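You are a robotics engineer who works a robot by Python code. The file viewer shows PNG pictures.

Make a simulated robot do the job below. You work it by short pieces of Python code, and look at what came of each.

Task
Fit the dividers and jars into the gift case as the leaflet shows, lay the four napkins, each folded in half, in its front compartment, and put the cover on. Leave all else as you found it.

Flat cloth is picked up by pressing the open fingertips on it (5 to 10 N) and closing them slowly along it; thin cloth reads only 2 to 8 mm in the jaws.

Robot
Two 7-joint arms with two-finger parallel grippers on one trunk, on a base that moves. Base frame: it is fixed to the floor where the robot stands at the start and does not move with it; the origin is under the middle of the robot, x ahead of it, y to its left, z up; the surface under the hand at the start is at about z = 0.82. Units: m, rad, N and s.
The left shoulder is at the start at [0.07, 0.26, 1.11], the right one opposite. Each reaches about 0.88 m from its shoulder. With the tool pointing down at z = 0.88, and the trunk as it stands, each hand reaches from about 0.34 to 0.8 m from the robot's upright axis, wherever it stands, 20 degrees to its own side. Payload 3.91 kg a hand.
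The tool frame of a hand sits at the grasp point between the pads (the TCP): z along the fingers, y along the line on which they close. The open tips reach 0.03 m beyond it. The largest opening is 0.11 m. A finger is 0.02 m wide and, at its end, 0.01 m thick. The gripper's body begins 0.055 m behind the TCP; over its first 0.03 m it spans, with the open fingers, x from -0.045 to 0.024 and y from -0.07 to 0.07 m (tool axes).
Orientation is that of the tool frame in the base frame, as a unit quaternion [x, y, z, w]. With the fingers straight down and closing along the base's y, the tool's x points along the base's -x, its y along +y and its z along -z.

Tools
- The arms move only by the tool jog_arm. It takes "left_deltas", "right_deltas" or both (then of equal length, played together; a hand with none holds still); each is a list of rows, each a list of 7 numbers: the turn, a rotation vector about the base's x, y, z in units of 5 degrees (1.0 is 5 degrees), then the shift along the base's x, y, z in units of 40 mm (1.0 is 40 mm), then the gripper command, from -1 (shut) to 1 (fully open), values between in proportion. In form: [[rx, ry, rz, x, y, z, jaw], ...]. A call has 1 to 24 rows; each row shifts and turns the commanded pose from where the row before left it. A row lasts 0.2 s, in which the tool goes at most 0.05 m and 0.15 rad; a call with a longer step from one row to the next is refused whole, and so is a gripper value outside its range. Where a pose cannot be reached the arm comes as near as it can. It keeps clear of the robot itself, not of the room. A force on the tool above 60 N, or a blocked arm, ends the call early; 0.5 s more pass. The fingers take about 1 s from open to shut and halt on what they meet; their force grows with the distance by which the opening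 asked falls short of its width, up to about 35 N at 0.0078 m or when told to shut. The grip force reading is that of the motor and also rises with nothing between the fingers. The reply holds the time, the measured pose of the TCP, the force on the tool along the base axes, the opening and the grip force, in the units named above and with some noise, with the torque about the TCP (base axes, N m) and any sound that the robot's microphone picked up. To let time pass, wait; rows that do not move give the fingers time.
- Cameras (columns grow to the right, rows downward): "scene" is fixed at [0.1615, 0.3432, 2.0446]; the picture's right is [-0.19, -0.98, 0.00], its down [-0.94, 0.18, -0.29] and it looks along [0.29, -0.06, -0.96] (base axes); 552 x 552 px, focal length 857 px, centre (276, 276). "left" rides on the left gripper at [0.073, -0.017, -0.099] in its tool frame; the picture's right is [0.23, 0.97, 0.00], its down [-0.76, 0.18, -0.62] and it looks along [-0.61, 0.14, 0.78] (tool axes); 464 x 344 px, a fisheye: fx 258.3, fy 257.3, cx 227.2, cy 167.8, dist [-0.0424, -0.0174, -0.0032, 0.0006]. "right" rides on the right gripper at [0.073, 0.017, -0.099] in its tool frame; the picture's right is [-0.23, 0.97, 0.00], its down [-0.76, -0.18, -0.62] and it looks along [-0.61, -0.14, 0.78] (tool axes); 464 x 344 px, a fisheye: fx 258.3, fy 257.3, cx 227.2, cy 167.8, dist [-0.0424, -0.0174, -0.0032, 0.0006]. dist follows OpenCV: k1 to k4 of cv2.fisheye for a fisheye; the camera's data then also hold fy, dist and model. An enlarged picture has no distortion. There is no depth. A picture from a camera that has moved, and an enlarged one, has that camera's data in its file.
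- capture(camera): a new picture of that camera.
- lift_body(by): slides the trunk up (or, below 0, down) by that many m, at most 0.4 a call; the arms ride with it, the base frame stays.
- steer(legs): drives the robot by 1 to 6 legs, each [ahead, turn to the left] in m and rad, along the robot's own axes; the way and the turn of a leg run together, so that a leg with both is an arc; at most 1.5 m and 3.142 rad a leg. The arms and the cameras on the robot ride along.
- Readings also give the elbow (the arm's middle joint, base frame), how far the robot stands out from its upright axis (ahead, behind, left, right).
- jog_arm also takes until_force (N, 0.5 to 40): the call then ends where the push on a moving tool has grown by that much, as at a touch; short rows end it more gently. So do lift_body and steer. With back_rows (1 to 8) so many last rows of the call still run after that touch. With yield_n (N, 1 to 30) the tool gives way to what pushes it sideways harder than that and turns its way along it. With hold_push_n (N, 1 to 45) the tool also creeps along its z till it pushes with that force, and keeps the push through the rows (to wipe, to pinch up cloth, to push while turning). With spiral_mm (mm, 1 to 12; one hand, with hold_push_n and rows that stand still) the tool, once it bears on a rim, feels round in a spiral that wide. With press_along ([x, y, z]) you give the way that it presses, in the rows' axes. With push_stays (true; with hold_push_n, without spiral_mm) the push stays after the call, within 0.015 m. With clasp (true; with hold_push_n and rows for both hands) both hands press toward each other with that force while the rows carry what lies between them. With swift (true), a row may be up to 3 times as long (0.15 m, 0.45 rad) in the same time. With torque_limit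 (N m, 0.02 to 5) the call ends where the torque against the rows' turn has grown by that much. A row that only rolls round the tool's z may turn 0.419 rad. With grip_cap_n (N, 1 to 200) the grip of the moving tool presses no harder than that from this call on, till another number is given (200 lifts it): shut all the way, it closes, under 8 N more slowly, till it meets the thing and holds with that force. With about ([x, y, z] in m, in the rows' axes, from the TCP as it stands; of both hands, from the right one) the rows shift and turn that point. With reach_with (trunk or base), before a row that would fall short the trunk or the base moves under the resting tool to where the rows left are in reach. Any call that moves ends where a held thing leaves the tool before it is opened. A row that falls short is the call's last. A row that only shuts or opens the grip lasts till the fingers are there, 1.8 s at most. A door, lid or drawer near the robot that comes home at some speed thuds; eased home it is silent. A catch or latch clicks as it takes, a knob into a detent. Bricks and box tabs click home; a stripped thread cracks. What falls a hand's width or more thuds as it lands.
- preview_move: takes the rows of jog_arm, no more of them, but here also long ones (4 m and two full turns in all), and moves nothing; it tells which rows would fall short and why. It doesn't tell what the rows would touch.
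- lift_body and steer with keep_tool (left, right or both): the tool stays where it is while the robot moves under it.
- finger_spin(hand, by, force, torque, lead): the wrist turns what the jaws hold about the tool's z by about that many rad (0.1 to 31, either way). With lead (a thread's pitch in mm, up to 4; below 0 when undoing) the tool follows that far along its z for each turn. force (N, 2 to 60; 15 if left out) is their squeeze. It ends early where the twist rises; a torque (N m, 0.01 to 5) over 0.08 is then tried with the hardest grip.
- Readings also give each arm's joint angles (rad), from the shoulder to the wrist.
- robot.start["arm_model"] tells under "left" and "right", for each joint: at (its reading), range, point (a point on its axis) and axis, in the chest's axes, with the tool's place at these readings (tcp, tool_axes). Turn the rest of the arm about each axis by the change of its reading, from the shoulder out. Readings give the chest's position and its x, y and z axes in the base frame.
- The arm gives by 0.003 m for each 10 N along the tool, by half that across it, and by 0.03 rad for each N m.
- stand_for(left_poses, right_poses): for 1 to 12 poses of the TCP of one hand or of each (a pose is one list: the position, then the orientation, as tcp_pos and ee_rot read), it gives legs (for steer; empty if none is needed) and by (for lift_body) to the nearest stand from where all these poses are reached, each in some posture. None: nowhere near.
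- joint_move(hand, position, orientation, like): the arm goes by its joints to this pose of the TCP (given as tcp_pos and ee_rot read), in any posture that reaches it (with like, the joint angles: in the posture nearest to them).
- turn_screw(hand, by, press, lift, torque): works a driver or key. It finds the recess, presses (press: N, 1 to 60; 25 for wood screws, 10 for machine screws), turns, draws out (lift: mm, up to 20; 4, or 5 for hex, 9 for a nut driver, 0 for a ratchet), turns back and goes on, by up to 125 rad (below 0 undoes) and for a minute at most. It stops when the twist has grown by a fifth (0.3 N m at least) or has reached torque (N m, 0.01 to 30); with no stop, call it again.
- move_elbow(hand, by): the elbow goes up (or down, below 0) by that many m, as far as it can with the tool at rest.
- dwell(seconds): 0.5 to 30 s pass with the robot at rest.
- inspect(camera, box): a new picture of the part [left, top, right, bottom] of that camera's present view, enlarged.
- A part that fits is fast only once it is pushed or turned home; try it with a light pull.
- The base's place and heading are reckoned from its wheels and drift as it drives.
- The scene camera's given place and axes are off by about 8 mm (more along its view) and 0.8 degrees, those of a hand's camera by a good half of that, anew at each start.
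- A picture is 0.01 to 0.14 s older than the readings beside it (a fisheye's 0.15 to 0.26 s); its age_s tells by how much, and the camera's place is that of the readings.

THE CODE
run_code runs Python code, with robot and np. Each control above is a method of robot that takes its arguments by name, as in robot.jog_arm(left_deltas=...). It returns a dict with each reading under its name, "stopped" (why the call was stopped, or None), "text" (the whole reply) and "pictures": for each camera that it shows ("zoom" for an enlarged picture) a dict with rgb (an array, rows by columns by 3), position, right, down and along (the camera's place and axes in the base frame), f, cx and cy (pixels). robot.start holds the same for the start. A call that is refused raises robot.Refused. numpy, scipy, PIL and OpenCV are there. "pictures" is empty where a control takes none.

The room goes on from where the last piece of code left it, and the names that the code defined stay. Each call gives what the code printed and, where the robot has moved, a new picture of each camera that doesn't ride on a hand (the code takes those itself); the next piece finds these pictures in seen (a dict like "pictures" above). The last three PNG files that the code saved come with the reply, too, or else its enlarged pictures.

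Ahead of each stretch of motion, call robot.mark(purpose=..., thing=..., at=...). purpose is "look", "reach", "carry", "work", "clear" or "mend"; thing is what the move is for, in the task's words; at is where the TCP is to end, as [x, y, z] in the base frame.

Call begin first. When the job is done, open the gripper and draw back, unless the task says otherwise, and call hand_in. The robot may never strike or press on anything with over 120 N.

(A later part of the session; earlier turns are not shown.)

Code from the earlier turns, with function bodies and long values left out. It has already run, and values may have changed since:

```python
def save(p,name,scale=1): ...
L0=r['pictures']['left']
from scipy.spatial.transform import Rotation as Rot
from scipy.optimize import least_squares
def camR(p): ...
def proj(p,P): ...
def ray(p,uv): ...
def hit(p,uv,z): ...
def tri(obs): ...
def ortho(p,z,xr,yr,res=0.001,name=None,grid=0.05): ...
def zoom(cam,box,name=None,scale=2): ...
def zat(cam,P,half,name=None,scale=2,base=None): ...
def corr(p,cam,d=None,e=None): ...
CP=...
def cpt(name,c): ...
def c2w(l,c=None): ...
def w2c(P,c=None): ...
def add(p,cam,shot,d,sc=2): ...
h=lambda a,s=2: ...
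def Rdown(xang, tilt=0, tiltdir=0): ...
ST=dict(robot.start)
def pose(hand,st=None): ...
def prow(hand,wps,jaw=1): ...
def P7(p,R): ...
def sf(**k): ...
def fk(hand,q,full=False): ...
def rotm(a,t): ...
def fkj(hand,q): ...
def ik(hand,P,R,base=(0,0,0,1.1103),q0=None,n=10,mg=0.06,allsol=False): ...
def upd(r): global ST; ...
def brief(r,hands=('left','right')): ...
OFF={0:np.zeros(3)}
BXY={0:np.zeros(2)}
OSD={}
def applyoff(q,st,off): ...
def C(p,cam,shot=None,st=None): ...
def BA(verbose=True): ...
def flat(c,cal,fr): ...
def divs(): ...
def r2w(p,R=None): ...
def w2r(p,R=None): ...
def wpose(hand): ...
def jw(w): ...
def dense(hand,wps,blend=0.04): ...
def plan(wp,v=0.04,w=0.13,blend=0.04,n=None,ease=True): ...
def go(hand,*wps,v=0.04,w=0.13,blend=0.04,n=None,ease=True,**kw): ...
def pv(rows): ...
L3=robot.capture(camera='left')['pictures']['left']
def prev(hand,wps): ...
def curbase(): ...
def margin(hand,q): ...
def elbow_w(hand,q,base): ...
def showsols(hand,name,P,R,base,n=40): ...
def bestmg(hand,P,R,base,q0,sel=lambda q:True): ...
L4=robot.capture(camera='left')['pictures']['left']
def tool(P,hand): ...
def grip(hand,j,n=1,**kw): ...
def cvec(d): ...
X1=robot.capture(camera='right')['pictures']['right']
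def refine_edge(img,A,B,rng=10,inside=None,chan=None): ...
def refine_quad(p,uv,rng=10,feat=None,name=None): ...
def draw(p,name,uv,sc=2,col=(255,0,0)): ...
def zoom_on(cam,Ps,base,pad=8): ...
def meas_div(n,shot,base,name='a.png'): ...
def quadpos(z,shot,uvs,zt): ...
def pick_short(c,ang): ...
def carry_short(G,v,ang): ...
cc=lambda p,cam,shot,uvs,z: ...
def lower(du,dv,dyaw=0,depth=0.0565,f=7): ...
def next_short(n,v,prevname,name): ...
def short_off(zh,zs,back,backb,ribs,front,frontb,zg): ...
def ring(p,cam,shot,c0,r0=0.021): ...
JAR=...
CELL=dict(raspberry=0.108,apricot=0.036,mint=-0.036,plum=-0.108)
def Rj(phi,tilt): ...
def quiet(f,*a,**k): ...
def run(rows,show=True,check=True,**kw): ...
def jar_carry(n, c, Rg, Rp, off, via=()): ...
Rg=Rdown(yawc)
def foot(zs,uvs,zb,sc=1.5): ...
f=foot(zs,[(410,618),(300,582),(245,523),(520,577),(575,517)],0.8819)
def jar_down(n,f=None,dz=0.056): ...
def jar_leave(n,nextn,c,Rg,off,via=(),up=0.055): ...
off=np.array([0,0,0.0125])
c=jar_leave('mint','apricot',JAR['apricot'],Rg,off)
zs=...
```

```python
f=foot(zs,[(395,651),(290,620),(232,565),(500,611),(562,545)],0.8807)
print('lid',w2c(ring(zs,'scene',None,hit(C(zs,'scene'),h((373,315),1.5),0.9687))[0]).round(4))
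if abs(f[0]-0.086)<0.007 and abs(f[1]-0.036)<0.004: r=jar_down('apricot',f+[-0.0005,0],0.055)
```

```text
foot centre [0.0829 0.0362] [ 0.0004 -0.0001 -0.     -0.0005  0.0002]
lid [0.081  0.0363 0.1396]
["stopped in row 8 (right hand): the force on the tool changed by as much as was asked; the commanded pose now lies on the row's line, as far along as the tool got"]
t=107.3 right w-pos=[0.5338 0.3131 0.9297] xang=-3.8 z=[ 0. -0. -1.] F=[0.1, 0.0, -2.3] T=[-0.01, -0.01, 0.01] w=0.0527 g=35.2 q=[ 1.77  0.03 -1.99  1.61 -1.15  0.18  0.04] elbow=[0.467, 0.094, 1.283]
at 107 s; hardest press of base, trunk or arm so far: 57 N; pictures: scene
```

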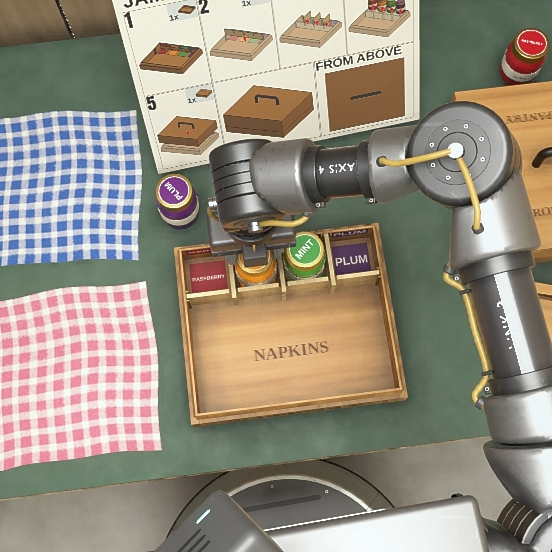

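```python
def joff(R): return np.array([0,0,-0.009])-0.0225*R.as_matrix()[:,2]
Rg=Rj(22,25); Rp=Rj(2,25); off=joff(Rg)
p,R=wpose('right')
robot.mark(purpose='clear',thing='apricot jar',at=[float(x) for x in p+[0,0,0.05]])
grip('right',jw(0.060),show=False)
c=JAR['plum']; robot.mark(purpose='reach',thing='plum jar',at=[float(x) for x in c+off])
r=go('right',(p+[0,0,0.03],R,jw(0.060)),(p+[0.01,0.01,0.055],R,jw(0.07)),(c+off+[-0.01,-0.004,0.045],Rg,jw(0.076)),blend=0.025)
X=robot.capture(camera='right')['pictures']['right']; save(X,'a.png',2)
zj=zoom_on('right',[c+d for d in ([.03,.03,0],[-.03,-.03,0],[.03,-.03,0],[-.03,.03,0])],X,4)
print('ring',ring(zj,'right',None,c),c)
```

```text
t=110.0 right w-pos=[0.6306 0.4017 0.9652] xang=21.8 z=[ 0.387  0.158 -0.908] F=[-0.4, 0.3, -0.1] T=[-0.03, -0.06, -0.02] w=0.0752 g=0.0 q=[ 1.82 -0.11 -2.04  1.42 -0.93 -0.07 -0.41] elbow=[0.46, 0.147, 1.299]
ring (array([0.64939078, 0.40967297, 0.909     ]), np.float64(0.021473984302530263), np.float64(1.8268065294039376e-06)) [0.6499 0.4095 0.909 ]
at 110 s; hardest press of base, trunk or arm so far: 57 N; pictures: scene, a.png
```

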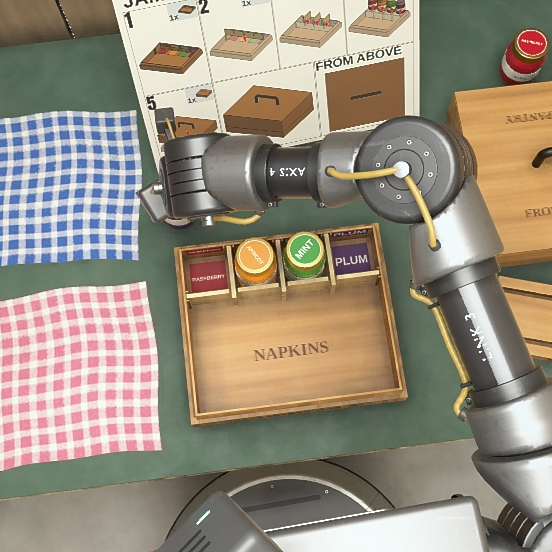

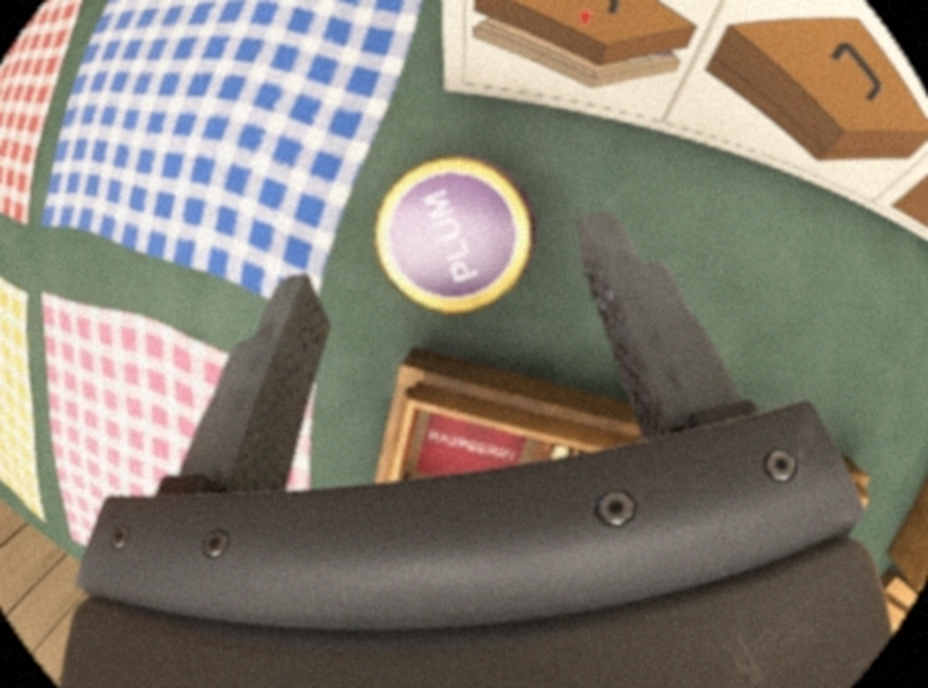

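```python
c=np.array([0.6496,0.4096,0.909])
g,put=jar_carry('plum',c,Rg,Rp,off); put=put+[0,0,0.002]
r=go('right',(g+[0,0,0.05],Rg),(g+[-0.02,-0.04,0.118],Rg),(put+[0.005,0.01,0.11],Rp),(put+[0,0,0.052],Rp),blend=0.03,v=0.035)
X=robot.capture(camera='right')['pictures']['right']; save(X,'a.png',2)
lid=r2w(np.array(ST['right_tcp_pos']))-(Rp*Rg.inv()).apply(off)
zj=zoom_on('right',[lid+d for d in ([.03,.03,0],[-.03,-.03,0],[.03,-.03,0],[-.03,.03,0])],X,4)
o=ring(zj,'right',None,lid); print(w2c(o[0]),o[1:],w2c(lid))
zs=zoom('scene',[310,200,402,292],'b.png',1.5)
```

```text
t=112.4 right w-pos=[0.641  0.4057 0.9206] xang=21.7 z=[ 0.396  0.161 -0.904] F=[-0.2, -0.6, 0.6] T=[0.01, -0.02, -0.01] w=0.0527 g=34.7 q=[ 1.74 -0.14 -2.11  1.33 -0.86 -0.11 -0.46] elbow=[0.464, 0.158, 1.266]
t=115.6 right w-pos=[0.51   0.1692 0.98  ] xang=2.4 z=[ 0.423  0.014 -0.906] F=[-0.2, 0.1, -2.7] T=[-0.01, 0.0, -0.01] w=0.0527 g=34.8 q=[ 1.97  0.39 -2.12  2.27 -1.12 -0.38  0.16] elbow=[0.426, -0.041, 1.344]
[ 0.08511161 -0.10739387  0.13948259] (np.float64(0.021498973660118593), np.float64(8.985032893000372e-06)) [ 0.08586637 -0.10833803  0.13948259]
at 116 s; hardest press of base, trunk or arm so far: 57 N; pictures: scene, a.png, b.png
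```

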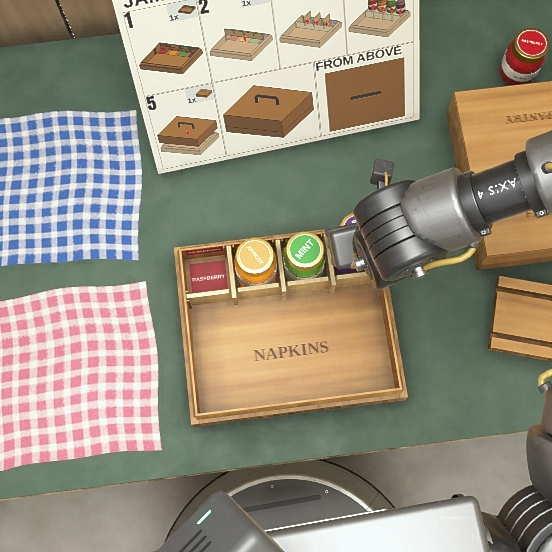

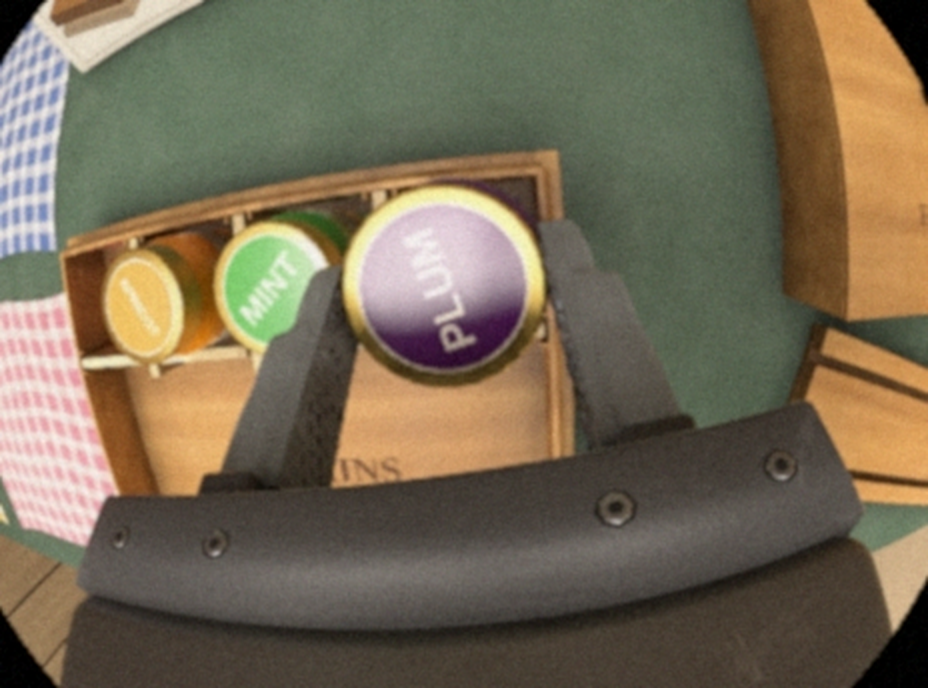

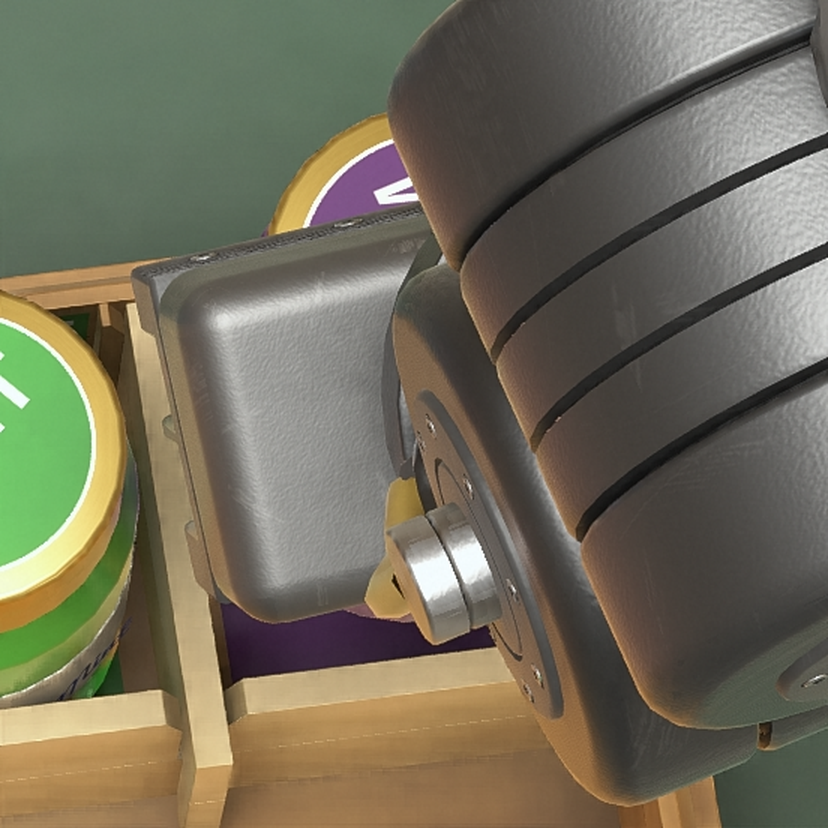

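```python
r=jar_down('plum',w2c(o[0])[:2],0.0545)
if abs(wpose('right')[0][2]-0.9286)<0.002:
    Rg=Rj(-20,31); Rp=Rj(0,31); off=joff(Rg)
    p,R=wpose('right')
    robot.mark(purpose='clear',thing='plum jar',at=[float(x) for x in p+[0,0,0.05]])
    grip('right',jw(0.060),show=False)
    c=JAR['raspberry']; robot.mark(purpose='reach',thing='raspberry jar',at=[float(x) for x in c+off])
    r=go('right',(p+[-0.002,0,0.03],R,jw(0.060)),(p+[0.0,-0.015,0.07],R,jw(0.07)),((0.66,-0.09,1.005),Rj(-15,30),jw(0.076)),(c+off+[-0.015,0.005,0.045],Rg,jw(0.076)),blend=0.03)
    X=robot.capture(camera='right')['pictures']['right']; save(X,'a.png',2)
    zj=zoom_on('right',[c+d for d in ([.03,.03,0],[-.03,-.03,0],[.03,-.03,0],[-.03,.03,0])],X,4)
    print('ring',ring(zj,'right',None,c),c)
```

```text
["stopped in row 7 (right hand): the force on the tool changed by as much as was asked; the commanded pose now lies on the row's line, as far along as the tool got"]
t=118.6 right w-pos=[0.5114 0.1691 0.9289] xang=2.6 z=[ 0.422  0.015 -0.907] F=[-0.1, 0.3, -2.7] T=[-0.01, -0.02, -0.01] w=0.0527 g=34.4 q=[ 1.84  0.38 -2.15  2.21 -1.09 -0.51  0.11] elbow=[0.441, -0.039, 1.298]
t=122.6 right w-pos=[ 0.7541 -0.1543  0.9649] xang=-20.1 z=[ 0.479 -0.179 -0.859] F=[0.0, -0.1, 0.0] T=[0.01, -0.01, 0.02] w=0.0766 g=0.1 q=[ 1.73  0.66 -2.12  0.98 -0.84 -0.   -0.83] elbow=[0.399, -0.132, 1.253]
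ring (array([ 0.78364114, -0.16429992,  0.909     ]), np.float64(0.021492746339153695), np.float64(2.130672930117372e-06)) [ 0.7803 -0.1622  0.909 ]
at 123 s; hardest press of base, trunk or arm so far: 57 N; pictures: scene, a.png
```

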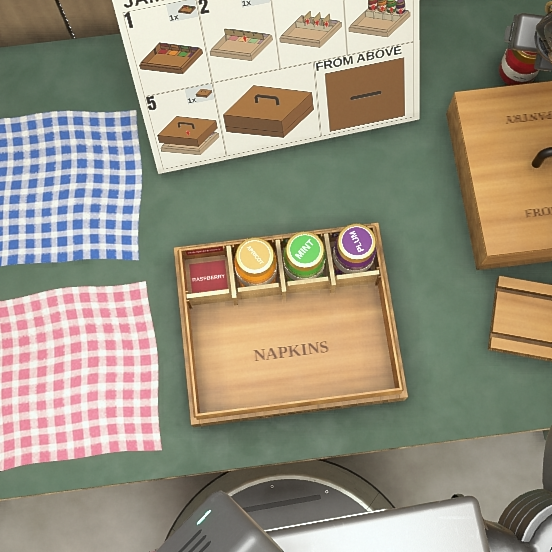

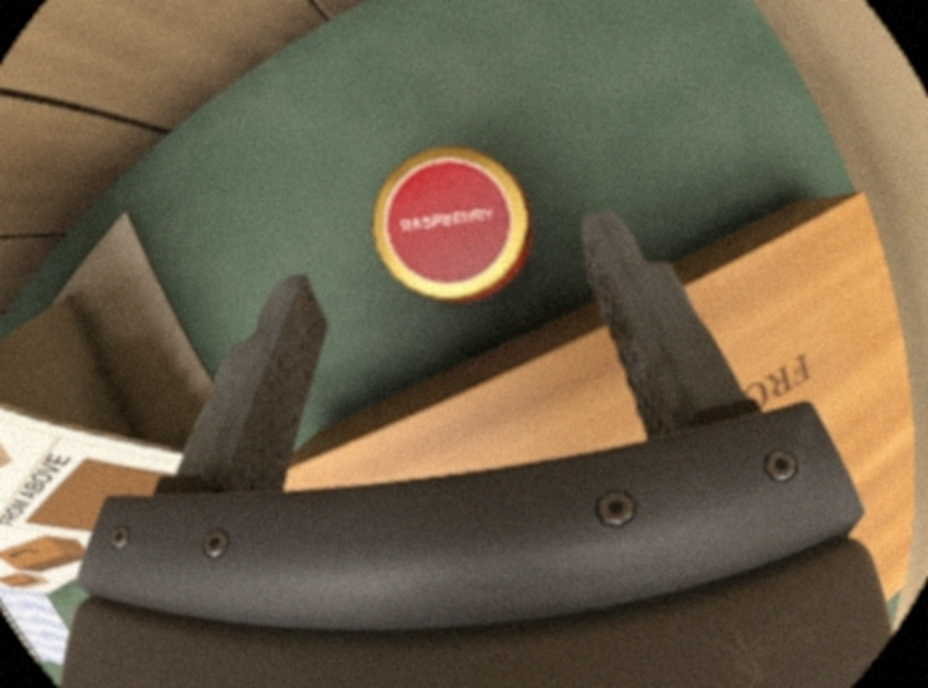

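```python
c=np.array([0.7832,-0.1641,0.909])
g,put=jar_carry('raspberry',c,Rg,Rp,off); put=put+[0,0,0.002]
r=go('right',(g+[0,0,0.06],Rg),(g+[-0.015,0.01,0.12],Rg),((0.63,0.03,1.04),Rj(-10,31)),(put+[0.008,-0.01,0.112],Rp),(put+[0,0,0.052],Rp),blend=0.04,v=0.04)
X=robot.capture(camera='right')['pictures']['right']; save(X,'a.png',2)
lid=r2w(np.array(ST['right_tcp_pos']))-(Rp*Rg.inv()).apply(off)
zj=zoom_on('right',[lid+d for d in ([.03,.03,0],[-.03,-.03,0],[.03,-.03,0],[-.03,.03,0])],X,4)
o=ring(zj,'right',None,lid); print(w2c(o[0]),o[1:],w2c(lid))
```

```text
t=124.8 right w-pos=[ 0.7719 -0.1601  0.9187] xang=-20.0 z=[ 0.489 -0.168 -0.856] F=[0.2, -0.4, 0.9] T=[0.04, 0.0, 0.02] w=0.0531 g=34.8 q=[ 1.6   0.59 -2.13  0.79 -0.74  0.07 -0.88] elbow=[0.415, -0.109, 1.214]
t=129.6 right w-pos=[0.5231 0.386  0.9786] xang=-0.1 z=[ 0.513 -0.    -0.858] F=[0.0, -0.3, -2.6] T=[0.04, 0.03, 0.03] w=0.0531 g=34.8 q=[ 1.94 -0.23 -2.02  1.86 -1.21 -0.28  0.48] elbow=[0.439, 0.191, 1.339]
[0.08227253 0.10969602 0.13918826] (np.float64(0.02164779658248718), np.float64(9.55586379637087e-06)) [0.08597696 0.10865768 0.13918826]
at 130 s; hardest press of base, trunk or arm so far: 57 N; pictures: scene, a.png
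```

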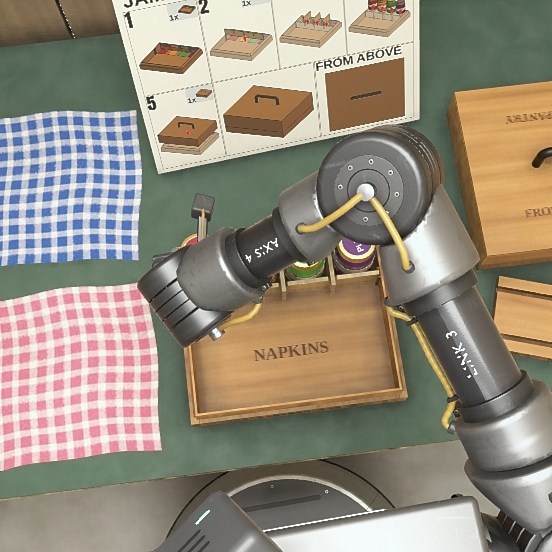

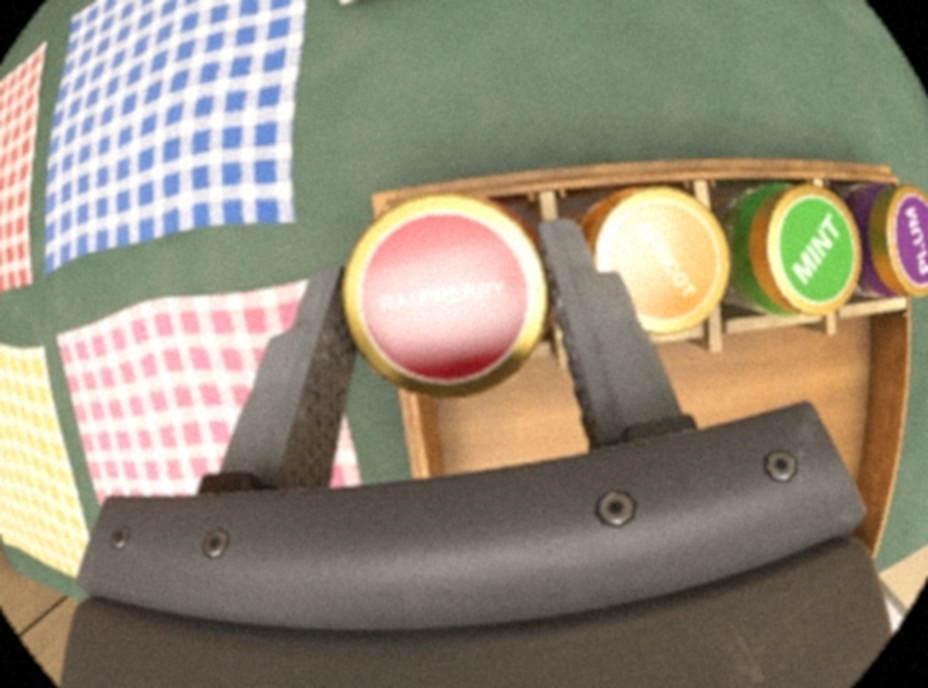

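```python
q=C(zj,'right'); a=np.linspace(0,6.28,24); draw(zj,'a.png',proj(q,o[0]+0.0216*np.c_[np.cos(a),np.sin(a),0*a]),1.6)
Lb=robot.capture(camera='left')['pictures']['left']
zl=zoom_on('left',[lid+d for d in ([.05,.05,0.02],[-.05,-.05,0.02],[.05,-.05,-.12],[-.05,.05,-.12])],Lb,2)
q=C(zl,'left'); P=np.vstack([o[0]+0.0216*np.c_[np.cos(a),np.sin(a),0*a],o[0]+[0,0,-0.088]+0.030*np.c_[np.cos(a),np.sin(a),0*a],[cpt('T_bl',CP),cpt('O_bl',CP),cpt('S_fl',CP)]]); draw(zl,'b.png',proj(q,P),2,(0,255,255))
zs=zoom('scene',[160,215,252,307],'c.png',1.5)
```

```text
at 130 s; hardest press of base, trunk or arm so far: 57 N; pictures: a.png, b.png, c.png
```

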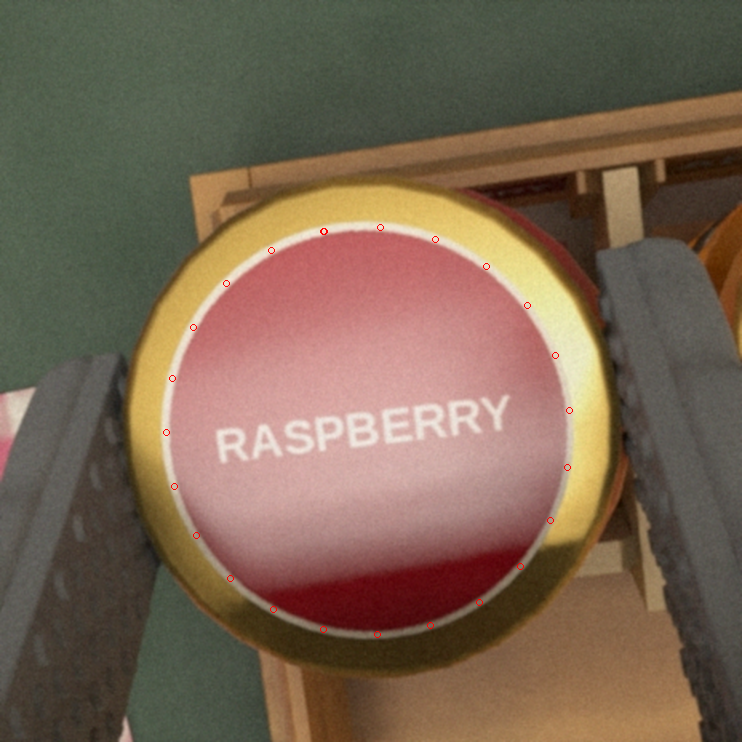

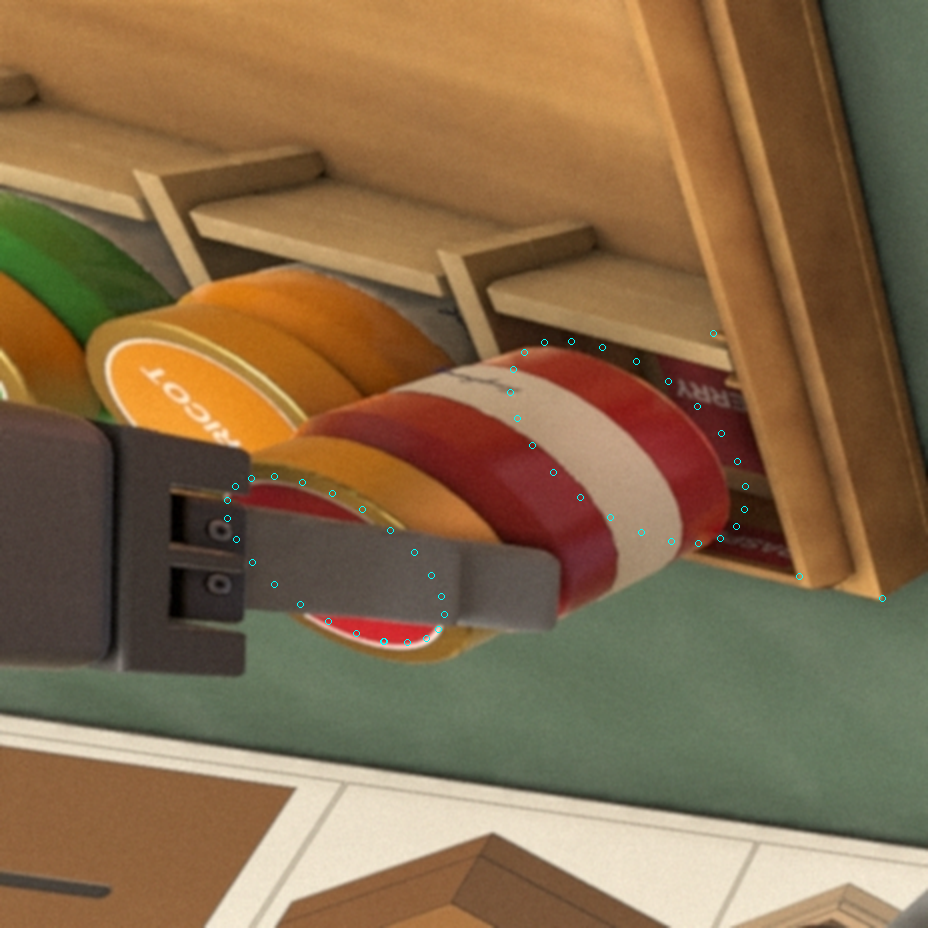

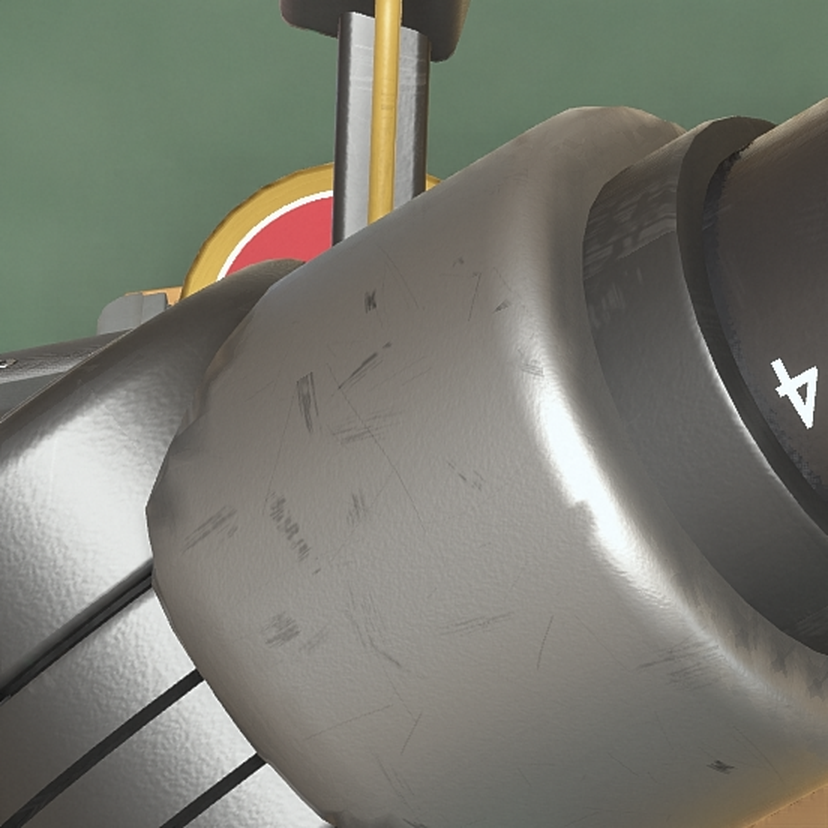

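```python
r=jar_down('raspberry',np.array([0.0830,0.1094]),0.055)
zl=zoom_on('left',[c2w((0.086,0.108,0))+d for d in ([.07,.07,0.1],[-.07,-.1,0.1],[.07,-.1,0],[-.07,.07,0])],Lb,2); save(zl,'b.png',1.6)
```

```text
["stopped in row 8 (right hand): the force on the tool changed by as much as was asked; the commanded pose now lies on the row's line, as far along as the tool got"]
t=132.7 right w-pos=[0.5265 0.3843 0.9272] xang=-0.1 z=[ 0.513 -0.    -0.858] F=[0.0, -0.2, -2.2] T=[0.04, -0.05, 0.0] w=0.0531 g=35.0 q=[ 1.83 -0.25 -2.1   1.8  -1.18 -0.37  0.45] elbow=[0.449, 0.197, 1.297]
at 133 s; hardest press of base, trunk or arm so far: 57 N; pictures: scene, b.png
```

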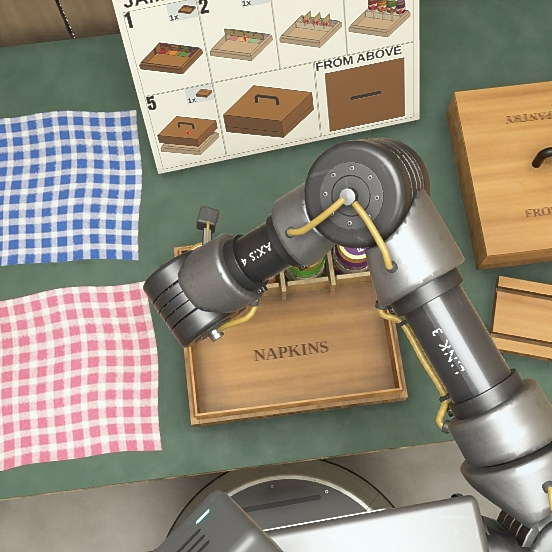

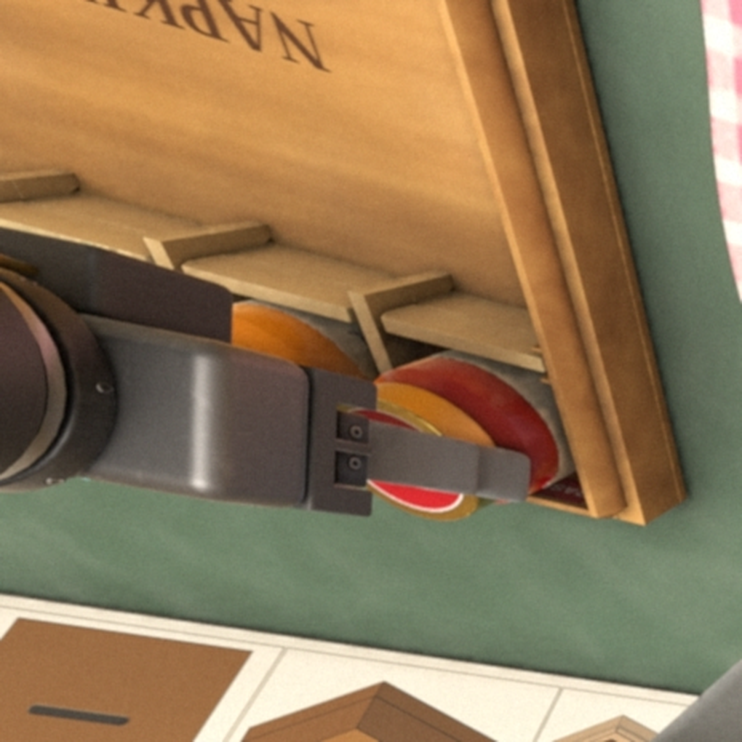

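```python
TZ=0.821
zn=zoom('scene',[0,275,200,475],'a.png',2)
ortho(C(Lb,'left'),TZ+0.002,(0.25,0.95),(0.4,1.15),0.0007,'b.png')
ortho(C(L4,'left','l4'),TZ+0.002,(0.25,0.95),(0.4,1.15),0.0007,'c.png')
```

```text
at 133 s; hardest press of base, trunk or arm so far: 57 N; pictures: a.png, b.png, c.png
```

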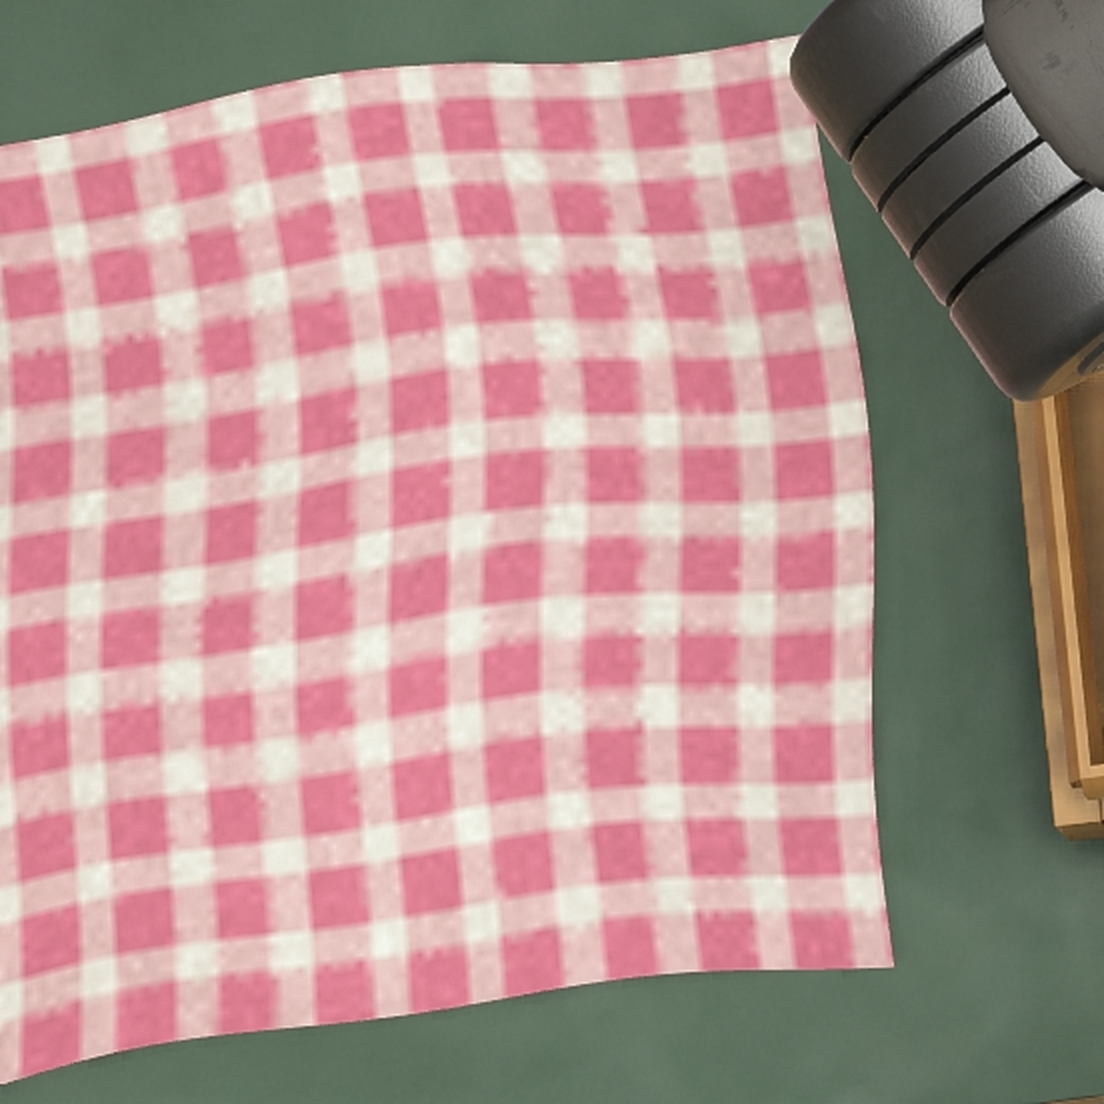

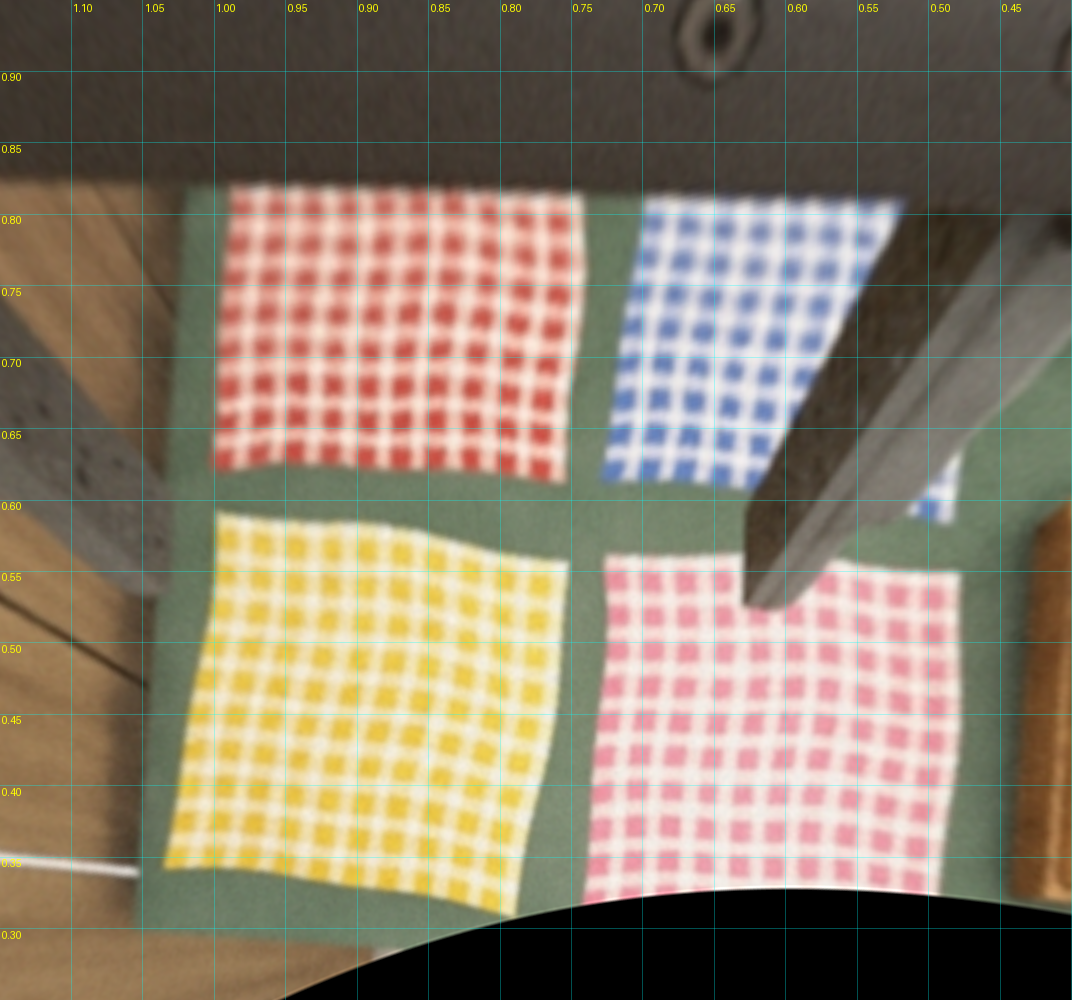

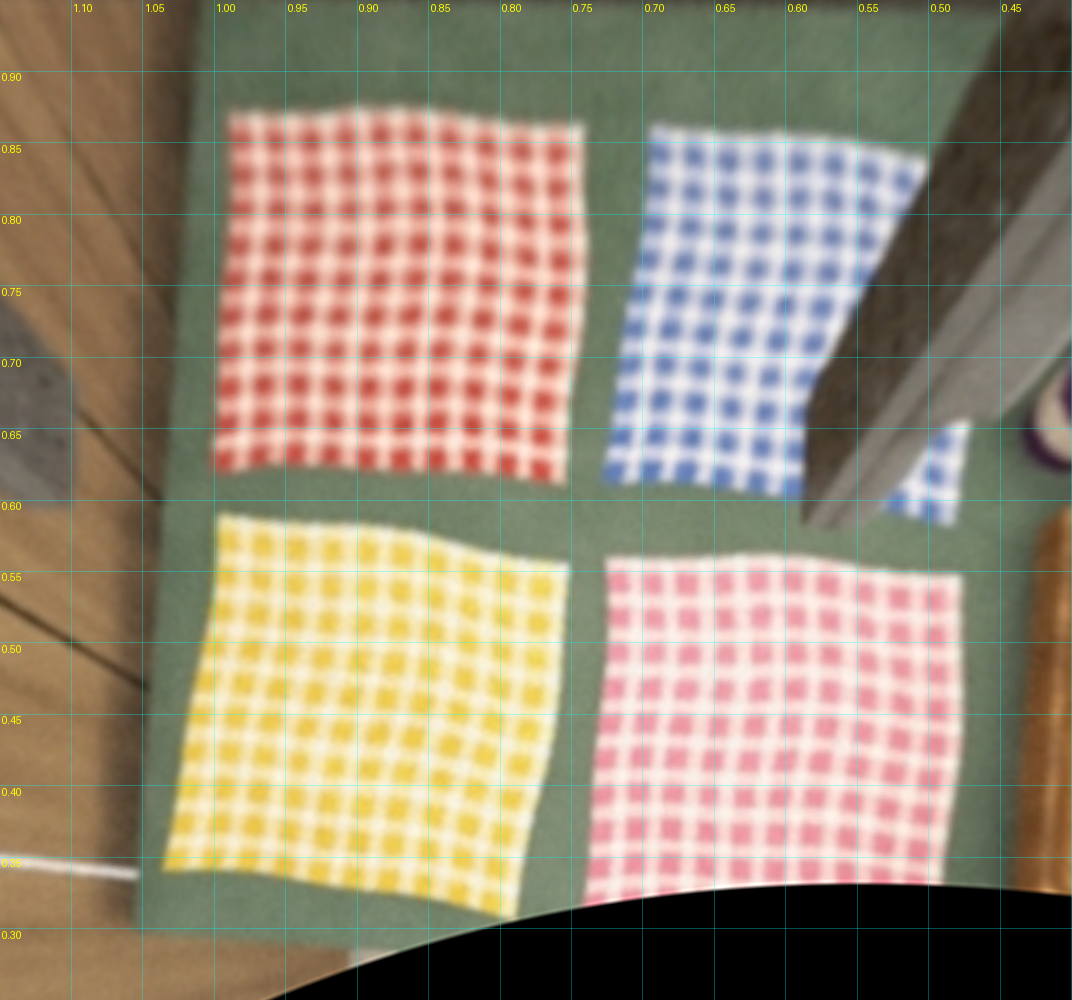

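```python
for uv in [(778,332),(820,311),(860,288)]: print('wall foot',hit(C(X1,'right','r8'),h(uv),0.0).round(3))
print(tri([(C(L0,'left','l0'),h((905,338))),(C(L3,'left','l3'),h((760,330)))]))
bx,by=curbase()[:2]
sR=[np.array(s) for s in ([1.8,-0.1,-2.0,1.8,-1.1,0.1,2.0],[1.4,0.4,-2.0,2.2,-1.0,-0.3,1.5],[1.0,0.2,-1.5,2.0,-1.0,-0.6,1.5])]
S_=ik('left',np.array([0.45,0.45,0.9]),Rdown(86),(bx,by,13,1.25),n=30,allsol=True)
print([q.round(1).tolist() for q in S_ if q[1]<1.57][:8])
```

```text
wall foot [-0.033  1.112  0.   ]
wall foot [-0.202  1.13   0.   ]
wall foot [-0.386  1.142  0.   ]
(array([0.50268256, 1.12721022, 0.81183989]), [0.012241648111520878, 0.012241648111521067])
[[1.5, -0.0, -1.8, 1.7, -1.3, -0.1, 1.4]]
at 133 s; hardest press of base, trunk or arm so far: 57 N; pictures: none, as the robot has not moved
```

```python
sL=[np.array(s) for s in ([1.8,-0.1,-2.0,1.8,-1.1,0.1,1.4],[1.4,0.6,-2.0,2.2,-1.0,-0.3,1.0],[1.0,0.2,-1.5,2.0,-1.0,-0.6,1.0],[1.6,0.7,-2.2,1.0,-1.0,0.2,0.0])]
hs=0.095
def napposes():
    L=dict(st=((0.437,0.609+hs,0.853),Rdown(88)),stup=((0.437,0.609+hs,1.02),Rdown(88)),c0=(c2w((0.035,hs,0.19)),Rdown(86)),c1=(c2w((-0.08,hs,0.045)),Rdown(86)),
       blue=((0.63,0.60,0.853),Rdown(176)),blue2=((0.34,0.61,0.853),Rdown(176)),red=((0.66,0.80,0.853),Rdown(150)),red2=((0.35,0.54,0.853),Rdown(150)),yel=((0.44,0.81,0.853),Rdown(88)))
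    R=dict(st=((0.429,0.609-hs,0.853),Rdown(-92)),stup=((0.429,0.609-hs,1.02),Rdown(-92)),c0=(c2w((0.035,-hs,0.19)),Rdown(-94)),c1=(c2w((-0.08,-hs,0.045)),Rdown(-94)))
    return L,R
NL,NR=napposes()
for b in [(bx,by,8,1.22),(bx,by,8,1.3),(bx,by,14,1.22),(bx,by,14,1.3),(bx,by,20,1.25)]:
    print(np.round(b,2))
    for hand,D,sd in (('left',NL,sL),('right',NR,sR)):
        out={}
        for k,v in D.items():
            o=bestmg(hand,*v,b,sd,lambda q:q[1]<1.57 and q[2]<-0.3); out[k]=None if o is None else (o[0],round(float(o[1][1]),2))
        print('  ',hand,out)
```

```text
[0.03 0.36 8.   1.22]
   left {'st': (0.4, 0.67), 'stup': (0.3, 0.69), 'c0': (0.2, -0.12), 'c1': (0.2, -0.18), 'blue': (0.4, 0.13), 'blue2': None, 'red': (0.3, 0.18), 'red2': (0.1, 0.24), 'yel': (0.4, 0.89)}
   right {'st': (0.1, -0.3), 'stup': (0.1, -0.26), 'c0': (0.2, 0.6), 'c1': None}
[0.03 0.36 8.   1.3 ]
   left {'st': (0.4, 0.64), 'stup': (0.3, 0.68), 'c0': (0.2, -0.15), 'c1': (0.2, -0.2), 'blue': (0.4, 0.08), 'blue2': (0.02, 0.46), 'red': None, 'red2': (0.3, 0.24), 'yel': (0.4, 0.84)}
   right {'st': (0.1, -0.3), 'stup': (0.1, -0.29), 'c0': (0.2, 0.56), 'c1': (0.1, 0.38)}
[ 0.03  0.36 14.    1.22]
   left {'st': (0.4, 0.52), 'stup': (0.3, 0.55), 'c0': (0.1, -0.25), 'c1': (0.1, -0.27), 'blue': (0.3, -0.06), 'blue2': None, 'red': None, 'red2': (0.2, 0.16), 'yel': (0.4, 0.72)}
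   right {'st': (0.2, -0.2), 'stup': (0.2, -0.14), 'c0': (0.1, 0.73), 'c1': None}
[ 0.03  0.36 14.    1.3 ]
   left {'st': (0.4, 0.49), 'stup': (0.3, 0.54), 'c0': (0.1, -0.28), 'c1': (0.1, -0.29), 'blue': (0.2, -0.19), 'blue2': (0.1, 0.37), 'red': None, 'red2': (0.3, 0.15), 'yel': (0.4, 0.67)}
   right {'st': (0.2, -0.2), 'stup': (0.2, -0.18), 'c0': (0.1, 0.7), 'c1': (0.1, 0.47)}
[ 0.03  0.36 20.    1.25]
   left {'st': (0.4, 0.36), 'stup': (0.4, 0.39), 'c0': (0.02, -0.38), 'c1': (0.02, -0.37), 'blue': (0.02, -0.38), 'blue2': (0.1, 0.32), 'red': None, 'red2': (0.3, 0.06), 'yel': (0.4, 0.54)}
   right {'st': (0.3, -0.1), 'stup': (0.3, -0.04), 'c0': (0.02, 0.8), 'c1': None}
at 133 s; hardest press of base, trunk or arm so far: 57 N; pictures: none, as the robot has not moved
```

```python
def bestmg2(hand,P,R,base,sd):
    o=bestmg(hand,P,R,base,sd,lambda q:q[1]<1.57 and q[2]<-0.3)
    if o is None: return None
    mg,q=o
    for m in np.arange(mg+0.03,mg+0.1,0.03):
        e,q2=ik(hand,P,R,base,q0=q,n=1,mg=m)
        if e<1e-3: mg,q=m,q2
    return round(float(mg),2),q
NL['blue']=((0.64,0.60,0.853),Rdown(180,20,0)); NL['blue2']=((0.39,0.61,0.853),Rdown(176)); NL['red']=((0.66,0.81,0.853),Rdown(195,30,15)); NL['red2']=((0.39,0.55,0.853),Rdown(195))
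for b in [(bx,by,11,1.3),(bx-0.04,by,11,1.3),(bx-0.04,by,11,1.25),(bx-0.08,by,10,1.25)]:
    print(np.round(b,2))
    for hand,D,sd in (('left',NL,sL+[np.array([1.6,0.3,-2.0,0.9,-1.0,0.0,2.0])]),('right',NR,sR)):
        print('  ',hand,{k:(lambda o:o and (o[0],round(float(o[1][6]),1)))(bestmg2(hand,*v,b,sd)) for k,v in D.items()})
```

```text
[ 0.03  0.36 11.    1.3 ]
   left {'st': (0.46, 0.9), 'stup': (0.36, 1.1), 'c0': (0.2, 1.5), 'c1': (0.2, 1.7), 'blue': (0.59, 2.3), 'blue2': (0.23, 2.8), 'red': (0.59, 2.2), 'red2': None, 'yel': (0.46, 0.6)}
   right {'st': (0.16, 1.8), 'stup': (0.19, 2.1), 'c0': (0.2, 1.9), 'c1': (0.13, 2.1)}
[-1.0e-02  3.6e-01  1.1e+01  1.3e+00]
   left {'st': (0.46, 0.9), 'stup': (0.39, 1.1), 'c0': (0.16, 1.4), 'c1': (0.23, 1.5), 'blue': (0.53, 2.1), 'blue2': (0.3, 2.7), 'red': (0.59, 2.1), 'red2': None, 'yel': (0.46, 0.6)}
   right {'st': (0.16, 1.7), 'stup': (0.2, 1.9), 'c0': (0.36, 1.7), 'c1': (0.23, 1.9)}
[-1.00e-02  3.60e-01  1.10e+01  1.25e+00]
   left {'st': (0.43, 0.9), 'stup': (0.36, 1.1), 'c0': (0.16, 1.4), 'c1': (0.2, 1.7), 'blue': (0.53, 2.3), 'blue2': (0.2, 2.8), 'red': (0.59, 2.2), 'red2': None, 'yel': (0.43, 0.6)}
   right {'st': (0.19, 1.8), 'stup': (0.2, 2.0), 'c0': (0.3, 1.7), 'c1': (0.1, 2.0)}
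[-0.05  0.36 10.    1.25]
   left {'st': (0.43, 0.9), 'stup': (0.36, 1.0), 'c0': (0.13, 1.3), 'c1': (0.23, 1.5), 'blue': (0.46, 2.1), 'blue2': (0.3, 2.7), 'red': (0.59, 2.1), 'red2': None, 'yel': (0.43, 0.6)}
   right {'st': (0.16, 1.6), 'stup': (0.19, 1.8), 'c0': (0.36, 1.6), 'c1': (0.26, 1.9)}
at 133 s; hardest press of base, trunk or arm so far: 57 N; pictures: none, as the robot has not moved
```

```python
p,R=wpose('right')
robot.mark(purpose='clear',thing='raspberry jar',at=[float(x) for x in p+[0,0,0.05]])
grip('right',jw(0.060),show=False)
robot.mark(purpose='reach',thing='pink napkin',at=[0.429,0.514,0.853])
r=go('right',(p+[-0.003,0,0.03],R,jw(0.060)),(p+[-0.012,0.002,0.06],Rdown(-8,27,-3),jw(0.06)),((0.478,0.395,0.985),Rdown(-104),jw(0.056)),blend=0.02,w=0.14)
if r and not r['stopped']:
    r=upd(robot.steer(legs=[[-0.03,0.222]])); print(r['stopped'])
    r=upd(robot.lift_body(by=1.30-r['chest position'][2],keep_tool='both')); brief(r); print(r['left_elbow'],r['right_elbow'])
```

```text
t=137.0 right w-pos=[0.4774 0.3948 0.9849] xang=-104.1 z=[-0.004 -0.001 -1.   ] F=[-0.1, 0.0, 0.3] T=[0.0, -0.02, 0.01] w=0.0570 g=0.1 q=[ 1.87 -0.14 -1.87  1.66 -1.21  0.27  2.02] elbow=[0.452, 0.159, 1.321]
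None
t=140.8 stop=None 
 left p=[0.2542, 0.8513, 1.1869] xang=-169.33 z=[ 0.    -0.002 -1.   ] F=[0.3, 0.4, -0.2] T=[-0.05, 0.04, 0.0] w=0.1099 g=0.0 q=[-0.15  2.23  0.2   2.32 -1.1   0.46  2.55]
 right p=[0.4317, 0.4821, 0.9845] xang=-91.70 z=[-0.004 -0.001 -1.   ] F=[0.0, 0.1, -0.1] T=[-0.01, 0.0, 0.0] w=0.0570 g=0.0 q=[ 1.73 -0.17 -1.97  1.6  -1.14  0.14  1.99] 
 base [0.0011, 0.355, 0.187] chest [0.0018, 0.3513, 1.2983] {'hardest press of base, trunk or arm so far': '57 N', 'stops so far': 2}
[0.031, 0.923, 1.527] [0.461, 0.266, 1.343]
at 141 s; hardest press of base, trunk or arm so far: 57 N; pictures: scene
```

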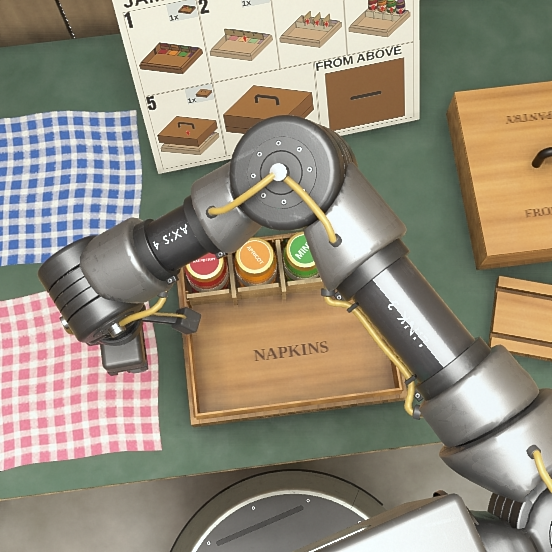

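```python
OFF[3]=OFF[2].copy(); BXY[3]=BXY[2].copy(); OSD[3]=OSD[2]; CUR=3
b=curbase(); print(b)
tgtL=np.array([0.438,0.715,0.985])
mg,qL=bestmg2('left',tgtL,Rdown(88),b,sL); print(mg,qL.round(2))
q0=np.array(ST['left_joint angles'])
for t in np.linspace(0,1,9):
    q=q0+(qL-q0)*t; P,Q,pp,_=fkj('left',q); Bm=Rot.from_euler('z',b[2],degrees=True); o=np.array([b[0],b[1],b[3]])
    print(round(t,2),'tcp',(Bm.apply(P)+o).round(2),'z',Bm.apply(Q[:,2]).round(1),'elbow',(Bm.apply(pp[3])+o).round(3),'wrist',(Bm.apply(pp[5])+o).round(2))
Xr=robot.capture(camera='right')['pictures']['right']; save(Xr,'a.png',2)
ortho(C(Xr,'right'),TZ+0.002,(0.25,0.65),(0.35,0.8),0.0005,'b.png')
```

```text
(np.float64(-0.0007028912162357934), np.float64(0.35638215031032516), np.float64(11.116224953227537), np.float64(1.2983))
0.39 [ 1.82  0.58 -2.18  1.88 -1.07  0.06  1.02]
0.0 tcp [0.25 0.86 1.19] z [ 0. -0. -1.] elbow [0.025 0.928 1.527] wrist [0.25 0.86 1.38]
0.12 tcp [0.23 0.89 1.15] z [ 0.1 -0.1 -1. ] elbow [-0.033  0.963  1.463] wrist [0.21 0.92 1.34]
0.25 tcp [0.23 0.88 1.1 ] z [ 0.2 -0.3 -0.9] elbow [-0.054  0.988  1.384] wrist [0.2  0.94 1.28]
0.38 tcp [0.26 0.85 1.04] z [ 0.2 -0.4 -0.9] elbow [-0.033  1.001  1.308] wrist [0.22 0.93 1.21]
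0.5 tcp [0.3 0.8 1. ] z [ 0.2 -0.5 -0.8] elbow [0.022 1.002 1.252] wrist [0.26 0.9  1.16]
0.62 tcp [0.33 0.74 0.98] z [ 0.1 -0.6 -0.8] elbow [0.099 0.989 1.228] wrist [0.32 0.84 1.13]
0.75 tcp [0.37 0.69 0.97] z [-0.  -0.5 -0.9] elbow [0.181 0.963 1.242] wrist [0.37 0.79 1.13]
0.88 tcp [0.4  0.68 0.96] z [-0.  -0.3 -1. ] elbow [0.253 0.923 1.29 ] wrist [0.41 0.74 1.15]
1.0 tcp [0.44 0.71 0.99] z [-0. -0. -1.] elbow [0.3   0.87  1.362] wrist [0.44 0.71 1.18]
at 141 s; hardest press of base, trunk or arm so far: 57 N; pictures: a.png, b.png
```

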